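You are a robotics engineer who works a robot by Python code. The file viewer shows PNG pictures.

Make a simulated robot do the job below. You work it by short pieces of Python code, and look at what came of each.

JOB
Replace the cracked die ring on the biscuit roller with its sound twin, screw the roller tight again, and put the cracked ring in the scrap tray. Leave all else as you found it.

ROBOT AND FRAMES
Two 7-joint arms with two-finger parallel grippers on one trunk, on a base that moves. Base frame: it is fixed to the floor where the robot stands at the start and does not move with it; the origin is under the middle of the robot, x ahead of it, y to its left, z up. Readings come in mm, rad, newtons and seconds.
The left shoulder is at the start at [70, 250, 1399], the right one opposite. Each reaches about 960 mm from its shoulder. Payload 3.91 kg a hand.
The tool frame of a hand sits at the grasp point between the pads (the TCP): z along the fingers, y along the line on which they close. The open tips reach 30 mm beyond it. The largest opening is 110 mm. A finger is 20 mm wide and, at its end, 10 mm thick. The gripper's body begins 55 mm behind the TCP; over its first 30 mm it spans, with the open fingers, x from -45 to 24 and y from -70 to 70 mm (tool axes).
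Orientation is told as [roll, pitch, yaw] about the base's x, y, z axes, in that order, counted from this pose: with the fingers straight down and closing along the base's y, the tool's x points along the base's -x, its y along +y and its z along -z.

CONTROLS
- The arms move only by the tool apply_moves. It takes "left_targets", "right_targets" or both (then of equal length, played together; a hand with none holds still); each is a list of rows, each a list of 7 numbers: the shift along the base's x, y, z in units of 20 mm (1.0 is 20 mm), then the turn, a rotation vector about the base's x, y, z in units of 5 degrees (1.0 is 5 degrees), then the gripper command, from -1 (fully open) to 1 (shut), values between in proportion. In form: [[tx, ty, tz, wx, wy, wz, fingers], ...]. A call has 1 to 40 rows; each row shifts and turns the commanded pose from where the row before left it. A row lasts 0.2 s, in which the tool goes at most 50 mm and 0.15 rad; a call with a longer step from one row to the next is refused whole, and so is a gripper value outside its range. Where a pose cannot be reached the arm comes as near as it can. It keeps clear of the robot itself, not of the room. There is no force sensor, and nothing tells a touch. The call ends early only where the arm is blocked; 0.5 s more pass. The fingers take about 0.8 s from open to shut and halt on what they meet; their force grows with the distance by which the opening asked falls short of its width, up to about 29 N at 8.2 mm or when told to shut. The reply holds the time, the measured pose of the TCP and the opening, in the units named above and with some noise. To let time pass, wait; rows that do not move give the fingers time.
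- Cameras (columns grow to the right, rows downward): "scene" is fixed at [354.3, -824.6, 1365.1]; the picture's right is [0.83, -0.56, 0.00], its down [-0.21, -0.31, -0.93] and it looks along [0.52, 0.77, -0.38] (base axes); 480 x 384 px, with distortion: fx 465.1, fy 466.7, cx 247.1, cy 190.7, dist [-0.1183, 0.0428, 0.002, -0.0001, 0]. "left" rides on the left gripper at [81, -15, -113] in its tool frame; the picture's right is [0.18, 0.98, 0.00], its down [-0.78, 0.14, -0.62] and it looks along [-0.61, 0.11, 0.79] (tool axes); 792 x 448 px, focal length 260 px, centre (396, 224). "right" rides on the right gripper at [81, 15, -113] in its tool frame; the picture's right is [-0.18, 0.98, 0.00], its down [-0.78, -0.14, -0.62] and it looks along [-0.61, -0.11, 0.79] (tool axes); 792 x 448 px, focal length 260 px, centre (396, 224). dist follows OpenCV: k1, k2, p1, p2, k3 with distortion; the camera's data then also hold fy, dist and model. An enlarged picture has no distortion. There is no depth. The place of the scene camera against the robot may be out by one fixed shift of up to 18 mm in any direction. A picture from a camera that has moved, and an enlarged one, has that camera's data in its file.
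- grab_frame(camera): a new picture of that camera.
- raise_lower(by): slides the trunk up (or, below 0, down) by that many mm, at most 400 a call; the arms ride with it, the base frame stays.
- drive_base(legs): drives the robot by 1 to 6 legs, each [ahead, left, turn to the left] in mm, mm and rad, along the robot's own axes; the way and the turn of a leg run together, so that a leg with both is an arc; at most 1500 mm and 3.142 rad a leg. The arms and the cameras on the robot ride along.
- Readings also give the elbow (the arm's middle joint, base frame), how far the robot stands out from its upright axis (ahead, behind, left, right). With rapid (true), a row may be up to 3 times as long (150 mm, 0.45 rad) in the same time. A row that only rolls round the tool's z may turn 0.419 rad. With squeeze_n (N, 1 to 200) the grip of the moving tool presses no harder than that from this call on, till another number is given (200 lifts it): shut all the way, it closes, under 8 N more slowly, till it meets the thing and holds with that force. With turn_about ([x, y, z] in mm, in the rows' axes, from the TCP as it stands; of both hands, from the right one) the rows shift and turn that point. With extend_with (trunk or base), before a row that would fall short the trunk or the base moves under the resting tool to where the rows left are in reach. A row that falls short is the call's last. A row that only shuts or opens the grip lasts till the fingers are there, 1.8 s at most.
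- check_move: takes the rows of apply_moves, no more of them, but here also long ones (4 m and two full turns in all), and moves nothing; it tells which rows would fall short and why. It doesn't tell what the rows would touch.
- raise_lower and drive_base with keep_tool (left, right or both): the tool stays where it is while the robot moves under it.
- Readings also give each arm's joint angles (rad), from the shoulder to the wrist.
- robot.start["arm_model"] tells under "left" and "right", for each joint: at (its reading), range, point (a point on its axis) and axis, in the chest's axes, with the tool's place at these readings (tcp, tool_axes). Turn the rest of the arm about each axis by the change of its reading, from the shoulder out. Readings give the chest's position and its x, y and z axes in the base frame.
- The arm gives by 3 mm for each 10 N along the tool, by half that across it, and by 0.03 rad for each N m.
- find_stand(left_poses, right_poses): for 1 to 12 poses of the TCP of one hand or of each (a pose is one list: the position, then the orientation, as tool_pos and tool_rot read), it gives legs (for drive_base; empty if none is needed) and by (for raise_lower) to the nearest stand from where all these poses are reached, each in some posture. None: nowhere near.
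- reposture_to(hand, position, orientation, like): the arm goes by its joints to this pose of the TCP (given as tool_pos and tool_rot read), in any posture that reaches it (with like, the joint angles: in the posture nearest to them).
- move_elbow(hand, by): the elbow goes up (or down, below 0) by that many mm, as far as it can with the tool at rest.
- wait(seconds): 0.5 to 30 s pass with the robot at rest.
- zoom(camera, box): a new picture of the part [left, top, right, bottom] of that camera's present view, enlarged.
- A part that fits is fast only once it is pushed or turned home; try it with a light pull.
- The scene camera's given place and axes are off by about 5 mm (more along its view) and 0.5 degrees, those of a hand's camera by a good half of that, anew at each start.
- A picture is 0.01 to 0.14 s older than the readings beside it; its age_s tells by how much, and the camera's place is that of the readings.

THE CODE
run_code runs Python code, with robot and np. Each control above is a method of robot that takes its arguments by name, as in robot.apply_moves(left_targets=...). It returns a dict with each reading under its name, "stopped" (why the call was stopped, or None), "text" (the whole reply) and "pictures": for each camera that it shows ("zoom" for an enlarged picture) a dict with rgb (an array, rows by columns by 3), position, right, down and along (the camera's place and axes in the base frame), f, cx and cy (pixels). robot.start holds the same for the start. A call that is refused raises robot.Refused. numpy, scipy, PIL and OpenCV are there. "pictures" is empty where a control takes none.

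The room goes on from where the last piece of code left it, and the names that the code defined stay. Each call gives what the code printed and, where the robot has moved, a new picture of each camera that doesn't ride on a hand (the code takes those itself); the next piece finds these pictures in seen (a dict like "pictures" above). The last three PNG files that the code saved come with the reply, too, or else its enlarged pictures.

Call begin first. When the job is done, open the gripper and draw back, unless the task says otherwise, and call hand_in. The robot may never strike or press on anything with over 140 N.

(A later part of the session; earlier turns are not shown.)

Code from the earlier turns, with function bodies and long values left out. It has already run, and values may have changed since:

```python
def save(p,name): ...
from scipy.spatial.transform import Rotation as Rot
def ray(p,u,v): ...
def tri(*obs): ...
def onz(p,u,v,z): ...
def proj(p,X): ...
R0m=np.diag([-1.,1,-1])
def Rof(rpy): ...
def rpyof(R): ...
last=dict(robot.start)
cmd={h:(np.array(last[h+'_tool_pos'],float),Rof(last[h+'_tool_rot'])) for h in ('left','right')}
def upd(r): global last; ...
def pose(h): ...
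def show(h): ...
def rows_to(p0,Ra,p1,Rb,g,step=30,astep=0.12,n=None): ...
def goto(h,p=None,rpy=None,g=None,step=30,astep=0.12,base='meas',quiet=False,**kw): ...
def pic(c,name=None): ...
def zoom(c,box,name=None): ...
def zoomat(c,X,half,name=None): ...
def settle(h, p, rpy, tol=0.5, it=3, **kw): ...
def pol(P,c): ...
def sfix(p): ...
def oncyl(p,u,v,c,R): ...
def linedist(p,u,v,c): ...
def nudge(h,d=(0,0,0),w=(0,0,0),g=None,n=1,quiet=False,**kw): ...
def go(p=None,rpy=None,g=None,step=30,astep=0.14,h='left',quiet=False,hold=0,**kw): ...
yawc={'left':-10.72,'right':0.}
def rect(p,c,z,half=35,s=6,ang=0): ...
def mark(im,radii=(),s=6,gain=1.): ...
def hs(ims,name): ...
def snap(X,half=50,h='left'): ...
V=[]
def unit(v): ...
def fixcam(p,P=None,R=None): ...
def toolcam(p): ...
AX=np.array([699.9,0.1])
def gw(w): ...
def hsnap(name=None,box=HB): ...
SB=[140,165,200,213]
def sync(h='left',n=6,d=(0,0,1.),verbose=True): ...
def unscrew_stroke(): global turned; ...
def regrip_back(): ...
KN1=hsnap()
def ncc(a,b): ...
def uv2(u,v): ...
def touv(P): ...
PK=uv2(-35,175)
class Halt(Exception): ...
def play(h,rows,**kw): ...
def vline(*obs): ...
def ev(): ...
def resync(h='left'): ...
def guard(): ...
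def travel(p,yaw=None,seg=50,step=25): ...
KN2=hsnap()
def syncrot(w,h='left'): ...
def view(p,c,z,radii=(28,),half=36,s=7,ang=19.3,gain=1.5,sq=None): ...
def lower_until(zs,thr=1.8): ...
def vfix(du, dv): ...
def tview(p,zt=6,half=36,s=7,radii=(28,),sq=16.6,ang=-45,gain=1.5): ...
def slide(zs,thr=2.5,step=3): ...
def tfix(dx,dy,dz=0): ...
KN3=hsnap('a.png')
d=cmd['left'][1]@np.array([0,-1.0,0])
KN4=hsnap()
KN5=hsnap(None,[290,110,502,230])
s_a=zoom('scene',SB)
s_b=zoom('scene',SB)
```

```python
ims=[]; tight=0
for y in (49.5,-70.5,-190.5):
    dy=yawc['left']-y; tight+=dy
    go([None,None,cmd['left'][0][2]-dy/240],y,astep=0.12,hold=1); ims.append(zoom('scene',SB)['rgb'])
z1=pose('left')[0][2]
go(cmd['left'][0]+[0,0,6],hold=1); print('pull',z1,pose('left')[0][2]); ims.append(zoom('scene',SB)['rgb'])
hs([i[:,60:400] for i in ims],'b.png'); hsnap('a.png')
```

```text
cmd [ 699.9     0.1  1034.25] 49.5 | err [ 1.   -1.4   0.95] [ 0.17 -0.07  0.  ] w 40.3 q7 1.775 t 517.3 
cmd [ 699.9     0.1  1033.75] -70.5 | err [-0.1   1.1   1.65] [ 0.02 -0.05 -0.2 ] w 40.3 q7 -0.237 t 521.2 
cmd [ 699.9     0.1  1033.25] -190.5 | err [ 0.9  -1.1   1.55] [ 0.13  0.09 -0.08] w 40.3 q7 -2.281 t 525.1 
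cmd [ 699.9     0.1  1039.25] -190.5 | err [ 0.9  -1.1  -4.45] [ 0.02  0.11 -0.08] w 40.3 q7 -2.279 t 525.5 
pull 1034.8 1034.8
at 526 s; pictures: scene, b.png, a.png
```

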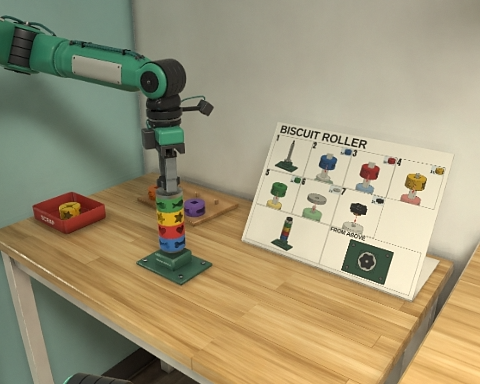

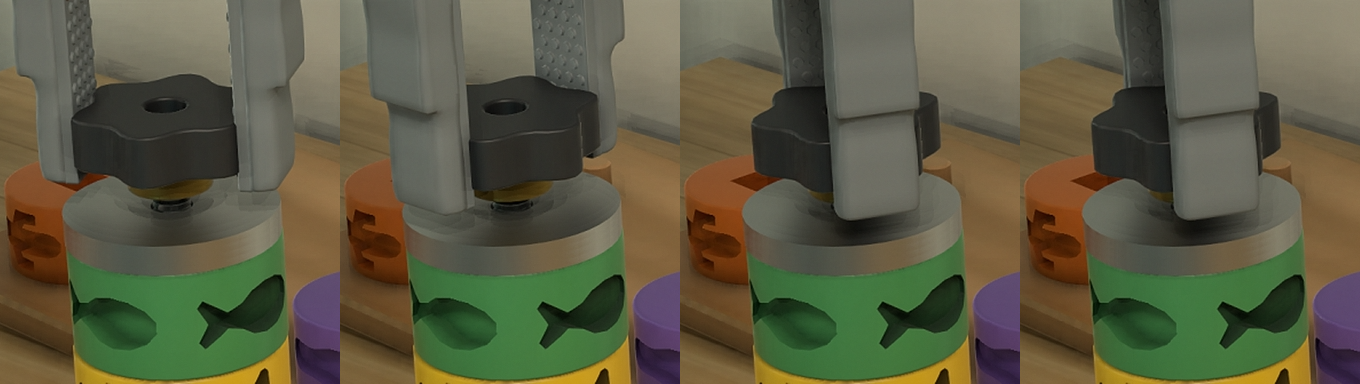

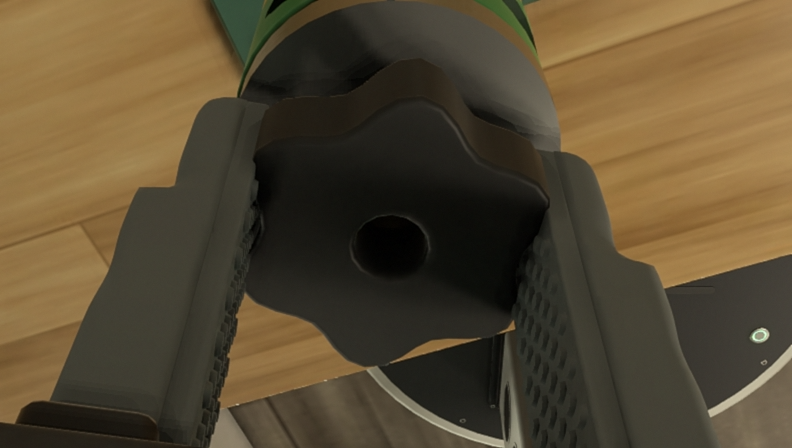

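```python
def regrip_fwd(y=109.5):
    go(g=gw(64),hold=1,quiet=True)
    z=1032+max(0,(1460-tight))/225
    go([*AX,z+1],y,astep=0.3,hold=1,quiet=True); sync(n=4); go([*AX,z],hold=1,quiet=True)
    im=zoom('scene',SB)['rgb']
    go(g=gw(52),quiet=True); go(g=1,hold=1)
    return im
def turn_cw(ys,astep=0.12):
    global tight
    for y in ys:
        dy=yawc['left']-y; tight+=dy
        go([None,None,cmd['left'][0][2]-dy/230],y,astep=astep,hold=1)
        pm,Rm=pose('left'); lag=np.degrees(Rot.from_matrix(Rm@cmd['left'][1].T).as_rotvec())[2]
        if lag>1.0 or last['left_width']>41.4: print('resistance at',tight); return False
    return True
go(cmd['left'][0]-[0,0,3],hold=1)
ims=[]
for k in range(2):
    ims.append(regrip_fwd()); ok=turn_cw((-10.5,-100.5,-190.5)); print(tight)
    if not ok: break
ims.append(zoom('scene',SB)['rgb']); hs(ims,'b.png'); hsnap('a.png')
```

```text
cmd [ 699.9     0.1  1036.25] -190.5 | err [ 0.9  -1.1  -1.45] [ 0.02  0.11 -0.08] w 40.3 q7 -2.279 t 526.0 
sync [ 0.35  -0.925  2.094] sd [0.218 0.455 0.35 ] rot [ 0.213  0.257 -0.237]
cmd [ 699.9      0.1   1037.156] 109.5 | err [ 0.    -0.2    0.444] [ 0.04 -0.11 -0.12] w 40.4 q7 2.74 t 535.5 
cmd [ 699.9      0.1   1036.634] -10.5 | err [ 0.1   -0.2    0.466] [-0.17  0.03  0.01] w 40.4 q7 0.778 t 539.5 
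cmd [ 699.9      0.1   1036.243] -100.5 | err [ 0.1   -0.3    0.557] [-0.04  0.12 -0.23] w 40.4 q7 -0.742 t 543.2 
cmd [ 699.9      0.1   1035.851] -190.5 | err [-0.3   -0.2    0.149] [ 0.1  -0.08 -0.36] w 40.4 q7 -2.283 t 546.4 
600.0
sync [-0.425  0.075  1.328] sd [0.377 0.54  0.568] rot [ 0.289  0.041 -0.122]
cmd [ 699.9      0.1   1035.822] 109.5 | err [ 0.7   -0.4   -0.422] [ 0.18  0.18 -0.18] w 40.3 q7 2.749 t 556.1 
cmd [ 699.9    0.1 1035.3] -10.5 | err [ 0.4 -0.2  1.2] [ 0.05 -0.36 -0.21] w 40.3 q7 0.782 t 560.1 
cmd [ 699.9      0.1   1034.909] -100.5 | err [0.6   0.    1.291] [-0.29 -0.   -0.4 ] w 40.3 q7 -0.747 t 563.7 
cmd [ 699.9      0.1   1034.518] -190.5 | err [-0.8   -0.2    0.782] [ 0.04  0.23 -0.31] w 40.3 q7 -2.285 t 566.9 
900.0
at 567 s; pictures: scene, b.png, a.png
```

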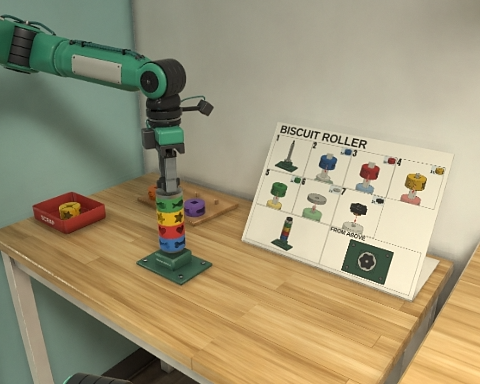

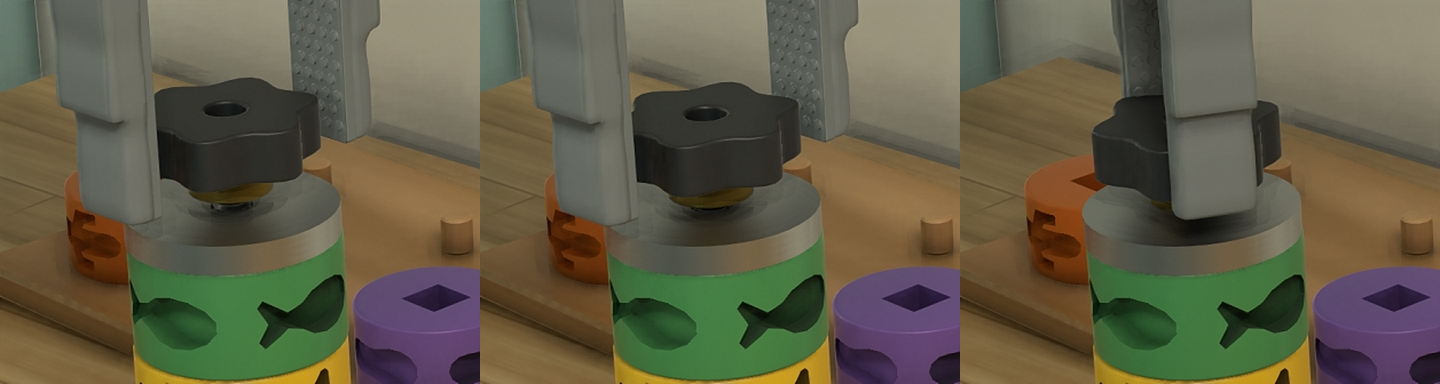

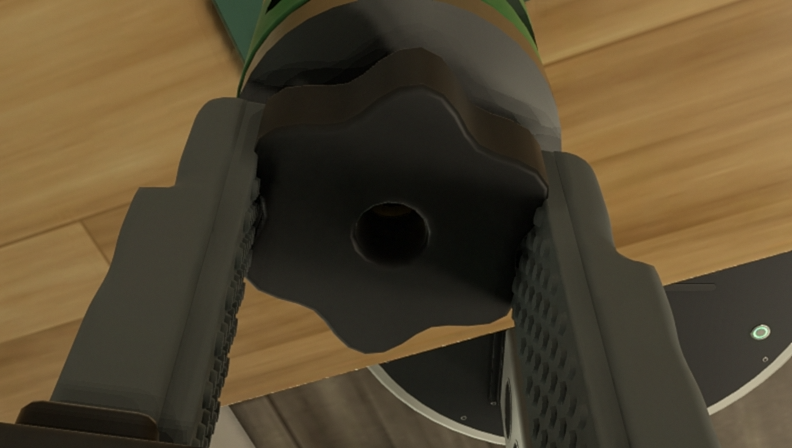

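```python
ims=[]
ims.append(regrip_fwd()); ok=turn_cw((-10.5,-100.5,-190.5)); print(tight)
if ok:
    ims.append(regrip_fwd()); ok=turn_cw((49.5,-10.5,-40.5,-70.5)); print(tight)
ims.append(zoom('scene',SB)['rgb']); hs(ims,'b.png'); E0=hsnap('a.png')
```

```text
sync [ 0.325 -1.175  2.386] sd [0.327 0.653 0.746] rot [0.252 0.317 0.05 ]
cmd [ 699.9      0.1   1034.489] 109.5 | err [-0.3    0.9   -0.689] [0.14 0.29 0.05] w 40.7 q7 2.758 t 576.4 
cmd [ 699.9      0.1   1033.967] -10.5 | err [ 1.3   -0.7   -0.367] [ 0.16 -0.09 -0.27] w 40.6 q7 0.78 t 580.4 
cmd [ 699.9      0.1   1033.576] -100.5 | err [-0.2    0.1   -0.476] [-0.11 -0.27 -0.28] w 40.7 q7 -0.742 t 583.5 
cmd [ 699.9      0.1   1033.185] -190.5 | err [ 0.5   -0.9    0.215] [-0.2   0.15 -0.31] w 40.7 q7 -2.285 t 586.7 
1200.0
sync [-0.55   0.675  3.544] sd [0.384 0.286 0.394] rot [ 0.095  0.246 -0.136]
cmd [ 699.9      0.1   1033.156] 109.5 | err [ 0.     1.    -0.956] [ 0.09  0.27 -0.12] w 40.6 q7 2.759 t 596.0 
cmd [ 699.9      0.1   1032.895] 49.5 | err [ 0.5   -0.3   -0.295] [ 0.25 -0.06 -0.11] w 40.6 q7 1.78 t 598.2 
cmd [ 699.9      0.1   1032.634] -10.5 | err [ 1.1    0.2   -0.134] [ 0.15 -0.14 -0.44] w 40.6 q7 0.778 t 600.4 
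cmd [ 699.9      0.1   1032.503] -40.5 | err [ 0.9    0.    -0.103] [-0.02 -0.29 -0.47] w 40.6 q7 0.272 t 601.8 
cmd [ 699.9      0.1   1032.373] -70.5 | err [ 0.6   -0.2   -0.073] [-0.12 -0.35 -0.2 ] w 40.6 q7 -0.23 t 603.1 
1380.0
at 603 s; pictures: scene, b.png, a.png
```

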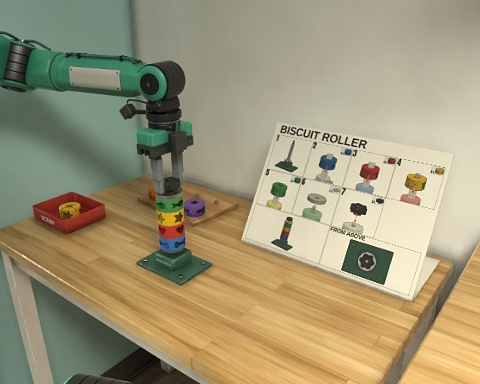

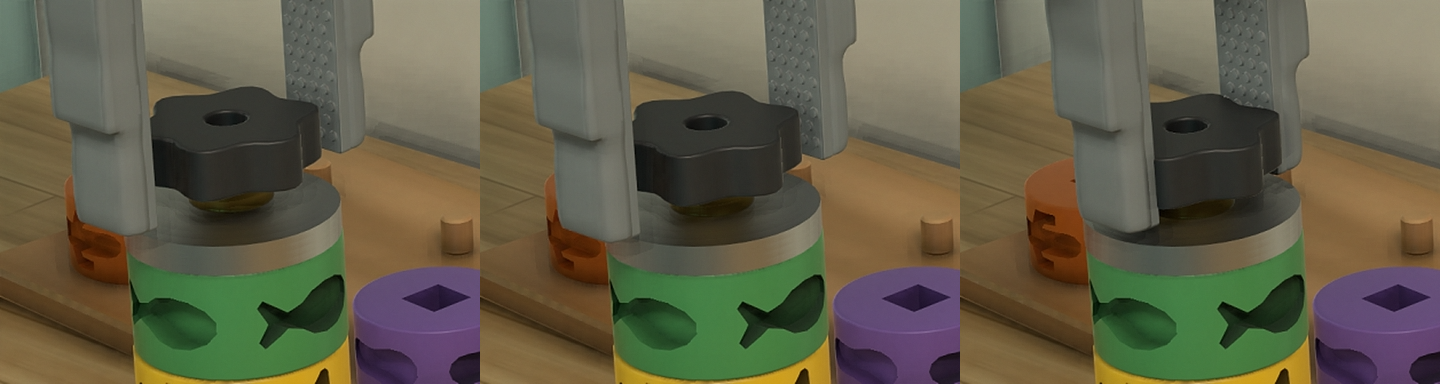

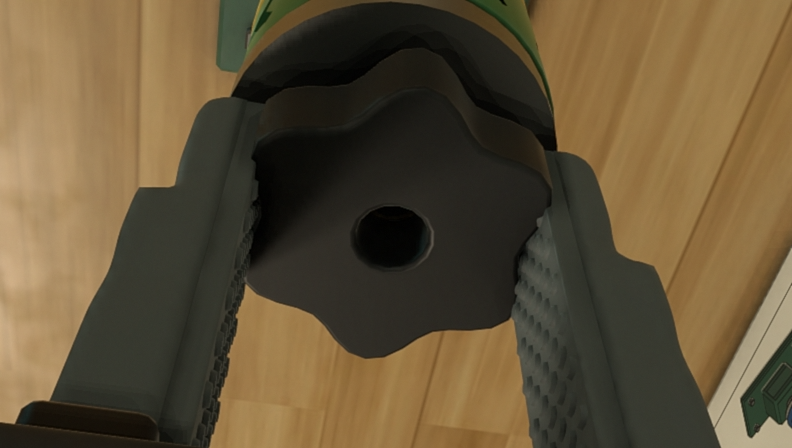

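```python
def lobe_angle(p):
    im=rect(fixcam(p,np.zeros(3),R0m),(0,0),-10.8,30,8,0).astype(float)
    wood=(im[...,0]-im[...,2])>25
    n=im.shape[0]; yy,xx=np.mgrid[:n,:n]; X=(n/2-yy)/8; Y=(n/2-xx)/8
    m=(~wood)&(X>20)&(X<27)&(abs(Y)<10)
    return round(float(np.degrees(np.arctan2(Y[m].mean(),X[m].mean()))),2)
print(lobe_angle(E0))
for y in (-85.5,-100.5,-110.5,-118.5,-124.5,-130.5,-134.5,-138.5):
    ok=turn_cw((y,),astep=0.05); E1=hsnap(); print('   lobe',lobe_angle(E1),tight)
    if not ok or abs(lobe_angle(E1)-lobe_angle(E0))>3: break
save(E1,'a.png'); zoom('scene',SB,'b.png')
```

```text
-0.76
cmd [ 699.9      0.1   1032.308] -85.5 | err [ 1.6   -0.6   -1.608] [-0.15 -0.3  -0.1 ] w 40.6 q7 -0.485 t 604.5 
   lobe -0.69 1395.0
cmd [ 699.9      0.1   1032.243] -100.5 | err [ 1.4   -0.6   -1.543] [-0.19 -0.08 -0.34] w 40.6 q7 -0.745 t 606.3 
   lobe -0.74 1410.0
cmd [ 699.9      0.1   1032.199] -110.5 | err [ 1.3   -0.5   -1.599] [-0.24 -0.15 -0.2 ] w 40.6 q7 -0.913 t 607.3 
   lobe -0.74 1420.0
cmd [ 699.9      0.1   1032.164] -118.5 | err [ 1.3   -0.5   -1.564] [-0.28 -0.04 -0.16] w 40.6 q7 -1.047 t 608.3 
   lobe -0.77 1428.0
cmd [ 699.9      0.1   1032.138] -124.5 | err [ 1.2   -0.5   -1.538] [-0.32 -0.06 -0.23] w 40.6 q7 -1.15 t 609.1 
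   lobe -0.78 1434.0
cmd [ 699.9      0.1   1032.112] -130.5 | err [ 1.2   -0.4   -1.612] [-0.32 -0.03 -0.08] w 40.6 q7 -1.25 t 610.0 
   lobe -0.83 1440.0
cmd [ 699.9      0.1   1032.095] -134.5 | err [ 1.2   -0.4   -1.595] [-0.24  0.16 -0.14] w 40.6 q7 -1.319 t 610.9 
   lobe -0.8 1444.0
cmd [ 699.9      0.1   1032.077] -138.5 | err [ 1.1   -0.4   -1.577] [-0.2  -0.03  0.07] w 40.6 q7 -1.386 t 611.6 
   lobe -0.79 1448.0
at 612 s; pictures: scene, a.png, b.png
```

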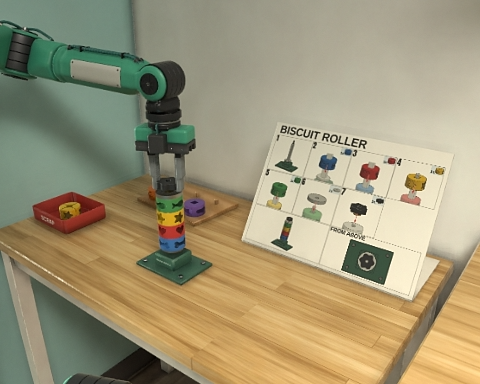

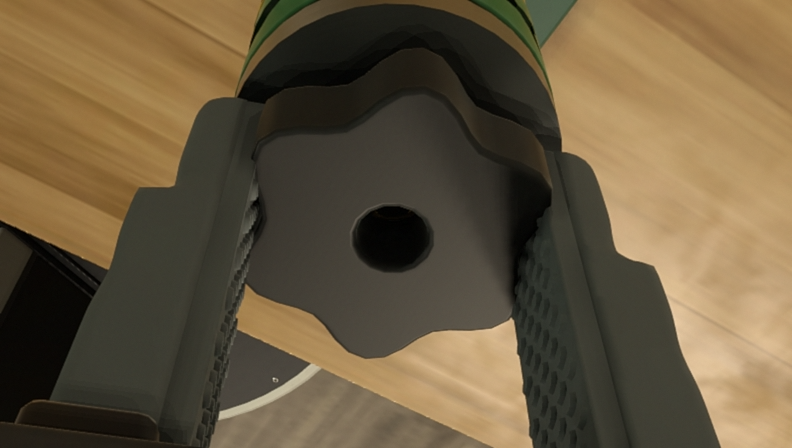

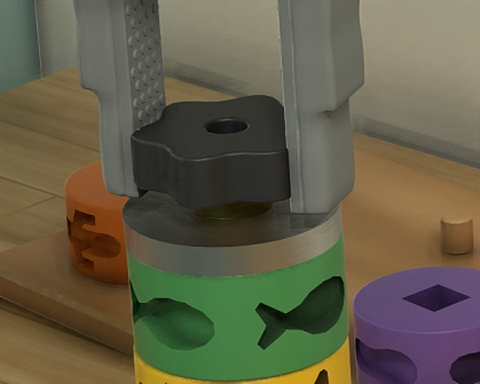

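```python
for i in range(14):
    ok=turn_cw((yawc['left']-4,),astep=0.04); E1=hsnap(); print('   lobe',lobe_angle(E1),tight)
    if not ok or abs(lobe_angle(E1)-lobe_angle(E0))>3: break
save(E1,'a.png'); zoom('scene',SB,'b.png')
```

```text
cmd [ 699.9     0.1  1032.06] -142.5 | err [ 1.1  -0.3  -1.56] [-0.29 -0.    0.01] w 40.6 q7 -1.456 t 612.3 
   lobe -3.87 1452.0
at 612 s; pictures: scene, a.png, b.png
```

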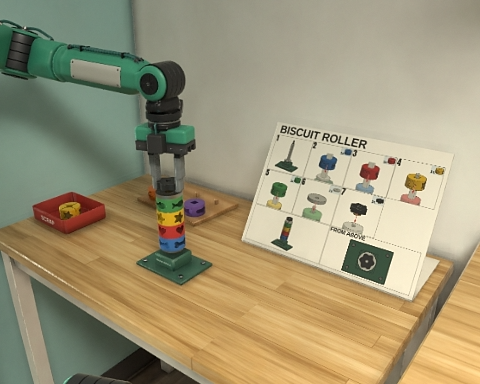

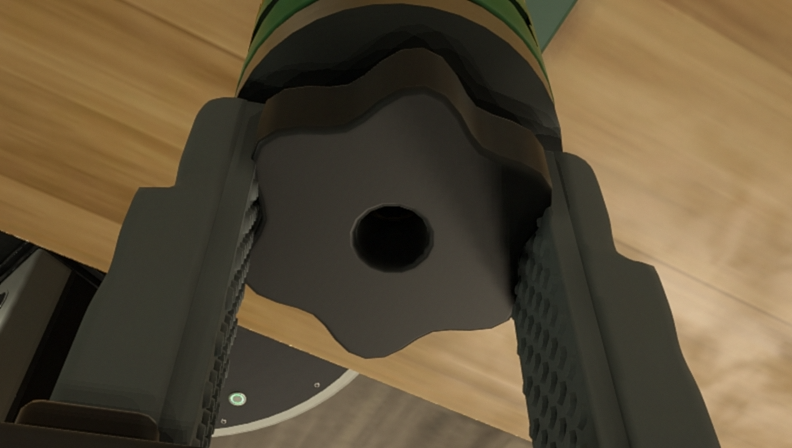

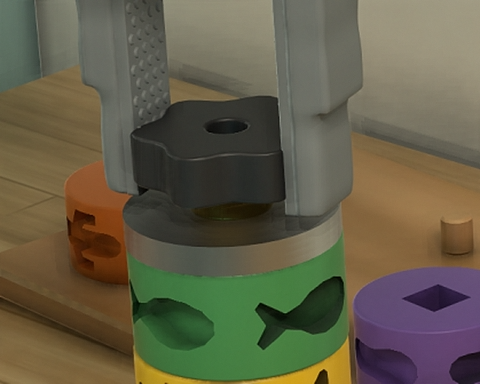

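```python
regrip_fwd(97.5); E0=hsnap(); print(lobe_angle(E0))
for i in range(16):
    ok=turn_cw((yawc['left']-4,),astep=0.04); E1=hsnap(); print('   lobe',lobe_angle(E1),tight)
    if not ok or abs(lobe_angle(E1)-lobe_angle(E0))>3: break
save(E1,'a.png'); zoom('scene',SB,'b.png')
```

```text
sync [ 0.175 -0.075  0.764] sd [0.349 0.676 0.495] rot [ 0.114  0.015 -0.384]
cmd [ 699.9      0.1   1032.036] 97.5 | err [ 0.4   -0.4   -0.436] [ 0.17  0.02 -0.38] w 40.4 q7 2.562 t 620.6 
-0.71
cmd [ 699.9      0.1   1032.018] 93.5 | err [ 0.4   -0.4   -0.518] [0.17 0.07 0.01] w 40.4 q7 2.503 t 621.3 
   lobe -0.67 1456.0
cmd [ 699.9      0.1   1032.001] 89.5 | err [ 0.4   -0.4   -0.501] [0.23 0.06 0.23] w 40.4 q7 2.44 t 622.2 
   lobe -0.69 1460.0
cmd [ 699.9      0.1   1031.983] 85.5 | err [ 0.4   -0.4   -0.483] [0.18 0.16 0.04] w 40.4 q7 2.374 t 622.9 
   lobe -0.75 1464.0
cmd [ 699.9      0.1   1031.966] 81.5 | err [ 0.5   -0.4   -0.466] [0.19 0.09 0.26] w 40.4 q7 2.318 t 623.6 
   lobe -0.73 1468.0
cmd [ 699.9      0.1   1031.949] 77.5 | err [ 0.5   -0.4   -0.449] [0.19 0.08 0.25] w 40.4 q7 2.251 t 624.3 
   lobe -0.77 1472.0
cmd [ 699.9      0.1   1031.931] 73.5 | err [ 0.5   -0.4   -0.431] [0.25 0.05 0.13] w 40.4 q7 2.185 t 625.0 
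   lobe -0.6 1476.0
cmd [ 699.9      0.1   1031.914] 69.5 | err [ 0.5   -0.4   -0.414] [ 0.23 -0.03  0.06] w 40.4 q7 2.117 t 625.7 
   lobe -0.6 1480.0
cmd [ 699.9      0.1   1031.896] 65.5 | err [ 0.5   -0.4   -0.496] [0.18 0.11 0.05] w 40.4 q7 2.051 t 626.4 
   lobe -0.64 1484.0
cmd [ 699.9      0.1   1031.879] 61.5 | err [ 0.5   -0.4   -0.479] [0.26 0.12 0.09] w 40.4 q7 1.986 t 627.1 
   lobe -0.63 1488.0
cmd [ 699.9      0.1   1031.862] 57.5 | err [ 0.6   -0.4   -0.462] [0.03 0.05 0.2 ] w 40.4 q7 1.922 t 627.8 
   lobe -0.66 1492.0
cmd [ 699.9      0.1   1031.844] 53.5 | err [ 0.6   -0.5   -0.444] [0.16 0.02 0.19] w 40.4 q7 1.852 t 628.5 
   lobe -0.65 1496.0
cmd [ 699.9      0.1   1031.827] 49.5 | err [ 0.6   -0.5   -0.427] [ 0.21 -0.02 -0.05] w 40.4 q7 1.784 t 629.3 
   lobe -0.72 1500.0
cmd [ 699.9      0.1   1031.809] 45.5 | err [ 0.6   -0.5   -0.409] [ 0.28 -0.04  0.05] w 40.4 q7 1.721 t 629.9 
   lobe -0.68 1504.0
cmd [ 699.9      0.1   1031.792] 41.5 | err [ 0.6   -0.5   -0.392] [ 0.12 -0.05  0.15] w 40.4 q7 1.655 t 630.6 
   lobe -0.48 1508.0
cmd [ 699.9      0.1   1031.775] 37.5 | err [ 0.6   -0.5   -0.375] [ 0.16 -0.02  0.14] w 40.4 q7 1.588 t 631.4 
   lobe -0.5 1512.0
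cmd [ 699.9      0.1   1031.757] 33.5 | err [ 0.6   -0.5   -0.457] [ 0.16 -0.03  0.42] w 40.4 q7 1.525 t 632.1 
   lobe -0.71 1516.0
at 632 s; pictures: scene, a.png, b.png
```

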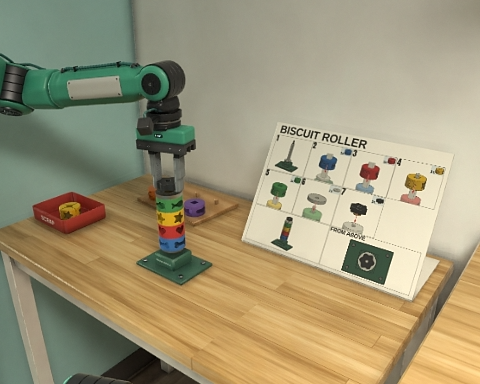

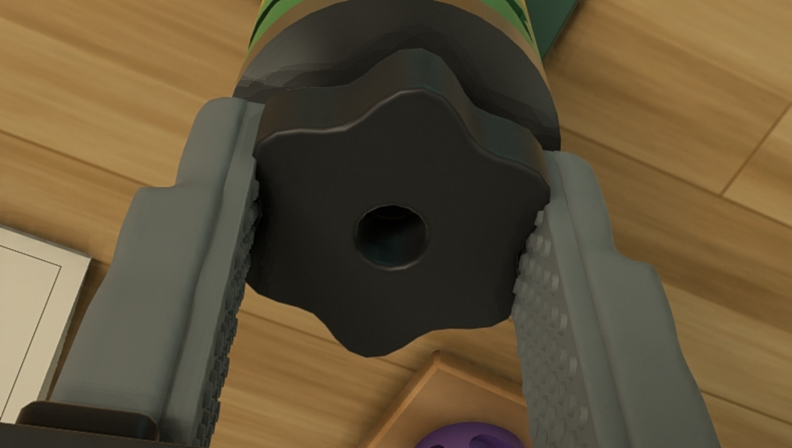

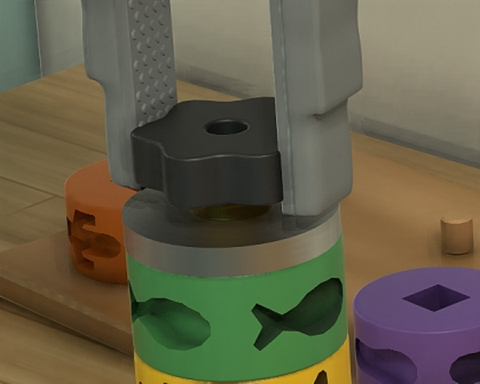

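```python
sa=zoom('scene',[135,170,210,260])
for i in range(12):
    ok=turn_cw((yawc['left']-4,),astep=0.04); E1=hsnap(); print('   lobe',lobe_angle(E1),tight)
    if not ok or abs(lobe_angle(E1)-lobe_angle(E0))>3: break
save(E1,'a.png'); sb=zoom('scene',[135,170,210,260]); hs([sa['rgb'],sb['rgb']],'b.png'); zoom('scene',SB,'c.png')
```

```text
cmd [ 699.9     0.1  1031.74] 29.5 | err [ 0.6  -0.5  -0.44] [ 0.16 -0.04  0.18] w 40.4 q7 1.457 t 632.8 
   lobe -0.67 1520.0
cmd [ 699.9      0.1   1031.723] 25.5 | err [ 0.6   -0.5   -0.423] [ 0.2  -0.16  0.23] w 40.4 q7 1.398 t 633.6 
   lobe -0.68 1524.0
cmd [ 699.9      0.1   1031.705] 21.5 | err [ 0.6   -0.6   -0.405] [ 0.13 -0.01  0.1 ] w 40.4 q7 1.328 t 634.4 
   lobe -0.67 1528.0
cmd [ 699.9      0.1   1031.688] 17.5 | err [ 0.6   -0.6   -0.388] [ 0.12 -0.2   0.32] w 40.4 q7 1.262 t 635.0 
   lobe -0.68 1532.0
cmd [ 699.9     0.1  1031.67] 13.5 | err [ 0.6  -0.6  -0.37] [ 0.11  0.03 -0.04] w 40.4 q7 1.19 t 635.8 
   lobe -0.7 1536.0
cmd [ 699.9      0.1   1031.653] 9.5 | err [ 0.6   -0.6   -0.353] [ 0.2  -0.14  0.36] w 40.4 q7 1.131 t 636.4 
   lobe -0.66 1540.0
cmd [ 699.9      0.1   1031.636] 5.5 | err [ 0.6   -0.6   -0.336] [ 0.13 -0.1   0.57] w 40.4 q7 1.065 t 637.1 
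   lobe -0.63 1544.0
cmd [ 699.9      0.1   1031.618] 1.5 | err [ 0.5   -0.6   -0.418] [ 0.12 -0.17  2.05] w 41.2 q7 1.023 t 637.8 
resistance at 1548.0
   lobe -0.66 1548.0
at 638 s; pictures: scene, a.png, b.png, c.png
```

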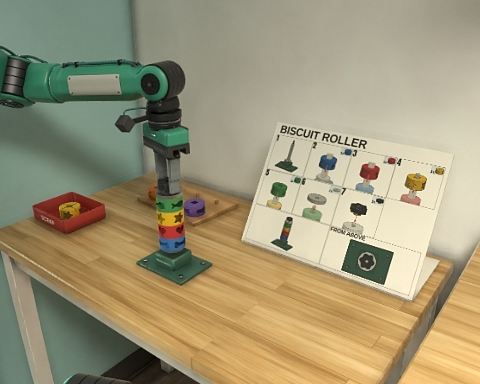

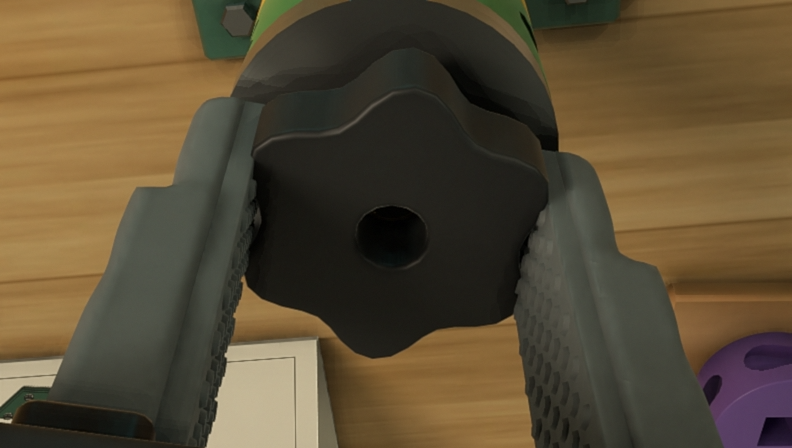

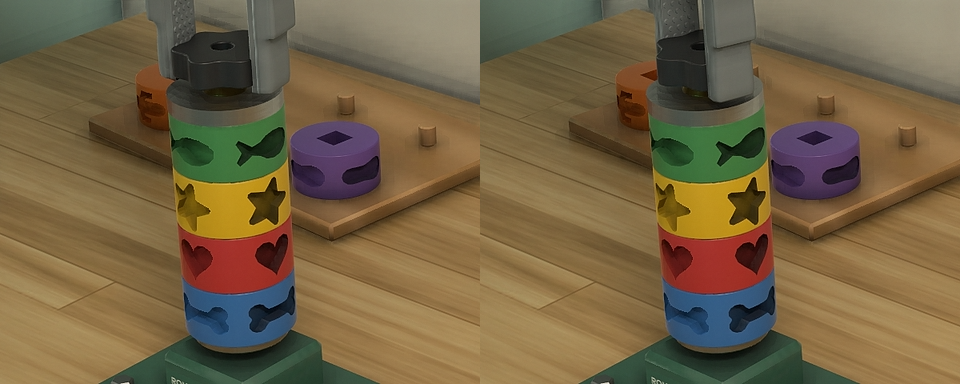

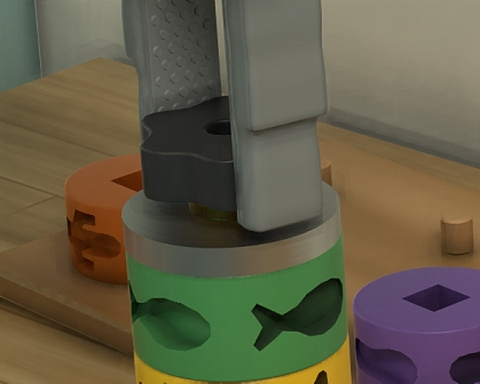

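```python
go(rpy=yawc['left']-2.5,astep=0.03,hold=2); E2=hsnap('a.png'); print(lobe_angle(E2))
pm,Rm=pose('left'); ym=np.degrees(rpyof(Rm))[2]; print('yaw',ym)
go(rpy=ym+0.3,astep=0.03,hold=1)
go(g=gw(52),hold=1); go(g=gw(72),hold=1); E3=hsnap(); 
go([*AX,1075],step=10,hold=1); E4=hsnap(None,[290,100,502,220])
hs([view(E4,AX,1020.3,(24.4,5.8),ang=0,gain=2.2),mark(rect(fixcam(V[1]),AX,1020.5,36,7,0),(24.4,5.8),7,2.2)],'b.png'); zoom('scene',[140,170,200,218],'c.png')
```

```text
cmd [ 699.9      0.1   1031.618] -1.0 | err [ 0.3   -0.6   -0.418] [ 0.06 -0.17  2.03] w 42.1 q7 0.981 t 638.7 
1.41
yaw 1.031324031235482
cmd [ 699.9      0.1   1031.618] 1.3 | err [ 0.3   -0.6   -0.418] [ 0.12 -0.05  0.22] w 41.5 q7 0.99 t 640.1 
cmd [ 699.9      0.1   1031.618] 1.3 | err [ 0.2   -0.5   -0.218] [ 0.17  0.   -0.41] w 51.8 q7 0.979 t 641.5 
cmd [ 699.9      0.1   1031.618] 1.3 | err [-0.1   -0.7   -0.118] [ 0.17  0.12 -0.41] w 71.8 q7 0.979 t 642.3 
cmd [ 699.9    0.1 1075. ] 1.3 | err [-1.2  1.3 -0.2] [ 0.17  0.   -0.41] w 71.8 q7 1.007 t 643.6
at 644 s; pictures: scene, a.png, b.png, c.png
```

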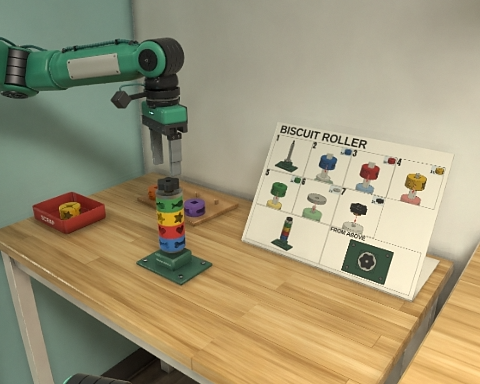

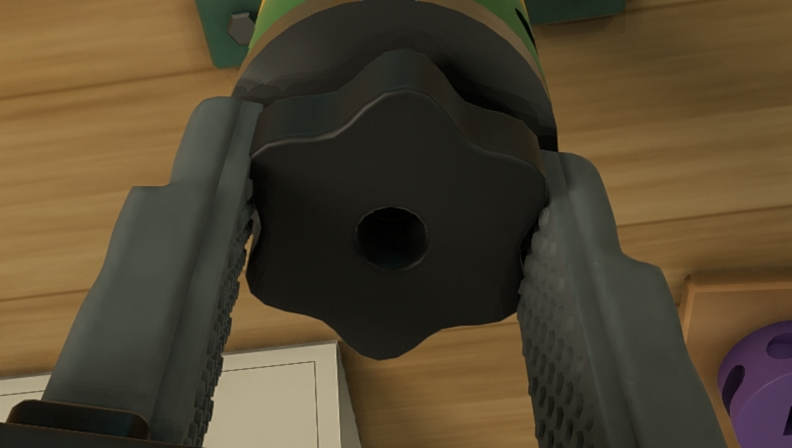

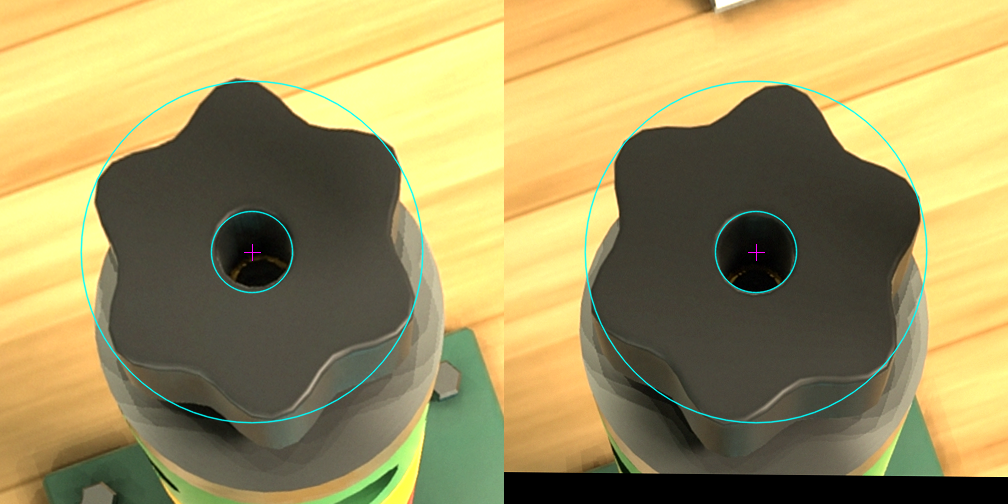

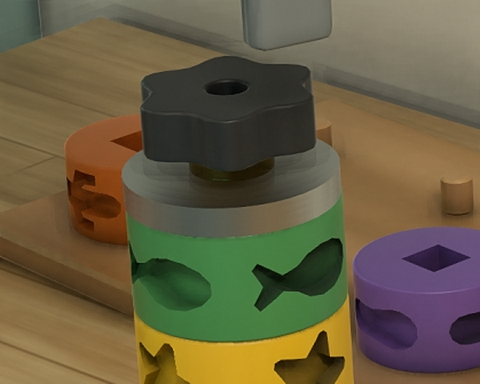

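```python
go(g=-1,hold=1)
travel([690,-10,1105],0); F=pic('left','a.png')
travel([590,-130,1110],0,seg=40)
zoom('scene',[20,160,250,300],'b.png'); zoom('scene',[120,170,230,290],'c.png'); print(last['text'])
```

```text
cmd [ 699.9    0.1 1075. ] 1.3 | err [-1.2  1.5 -0.2] [-0.23 -0.06 -0.24] w 110.0 q7 1.005 t 644.6 
cmd [ 690.  -10. 1105.] 0.0 | err [-2.3  0.4  1.3] [-0.12 -0.11 -0.52] w 110.0 q7 1.031 t 645.4 
   elbow [485.7, 297.5, 1238.1] v 351 q [0.991, 0.73, -1.1, 1.908, 1.185, -1.756, 1.031]
cmd [ 590. -130. 1110.] 0.0 | err [0.5 0.6 1.1] [-0.11  0.   -0.52] w 110.0 q7 1.47 t 649.3 
   elbow [534.8, 233.0, 1238.0] v 274 q [1.091, 0.543, -1.321, 2.107, 1.206, -1.761, 1.47]
time_s: 649.3
left_tool_pos: [590.5, -129.4, 1111.1]
left_tool_rot: [-0.002, 0.0, -0.009]
left_width: 110.0
left_joint angles: [1.091, 0.543, -1.321, 2.107, 1.206, -1.761, 1.47]
left_elbow: [534.8, 233.0, 1238.0]
right_tool_pos: [407.6, -445.6, 772.6]
right_tool_rot: [0.0, 0.002, -0.001]
right_width: 110.1
right_joint angles: [-0.251, 0.658, -0.688, 1.93, -2.826, 1.304, -2.351]
right_elbow: [151.9, -693.3, 1080.9]
left joints allow a turn about the tool's z of: [4.538, -1.571]
trunk travel left (down, up): [-833.0, 107.0]
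robot x, y, heading: [148.2, -205.5, -0.002]
stands out: [486.0, 290.0, 514.0, 571.0]
chest position: [153.4, -207.4, 1397.1]
chest axes: [[1.0, -0.0013, -0.0024], [0.0013, 1.0, 0.0004], [0.0024, -0.0004, 1.0]]
at 649 s; pictures: scene, a.png, b.png, c.png
```

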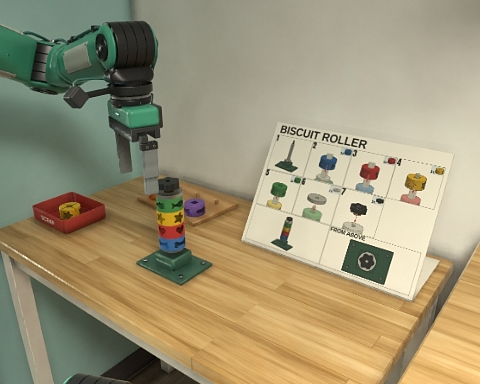

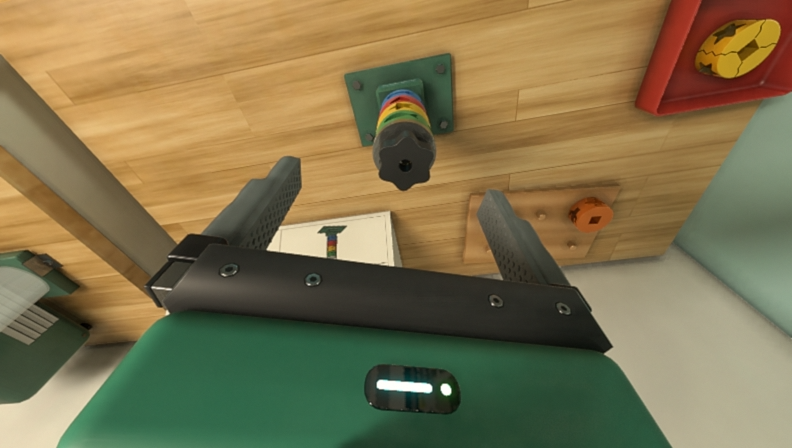

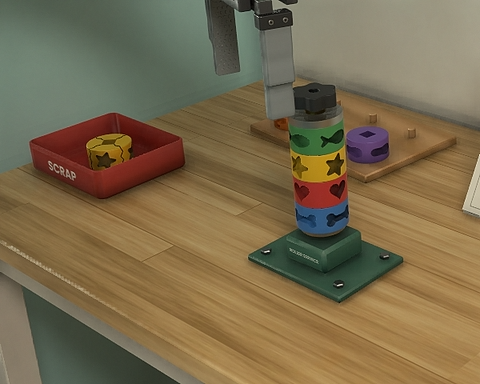

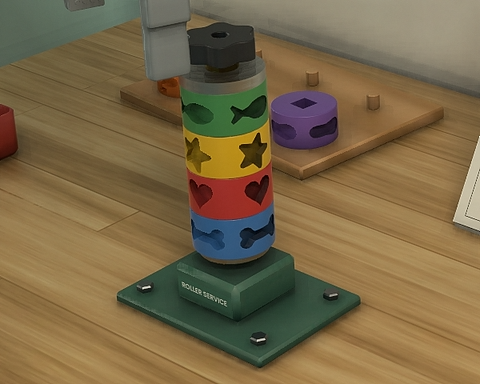

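Request:
hand_in()

```text
Handed in.
```

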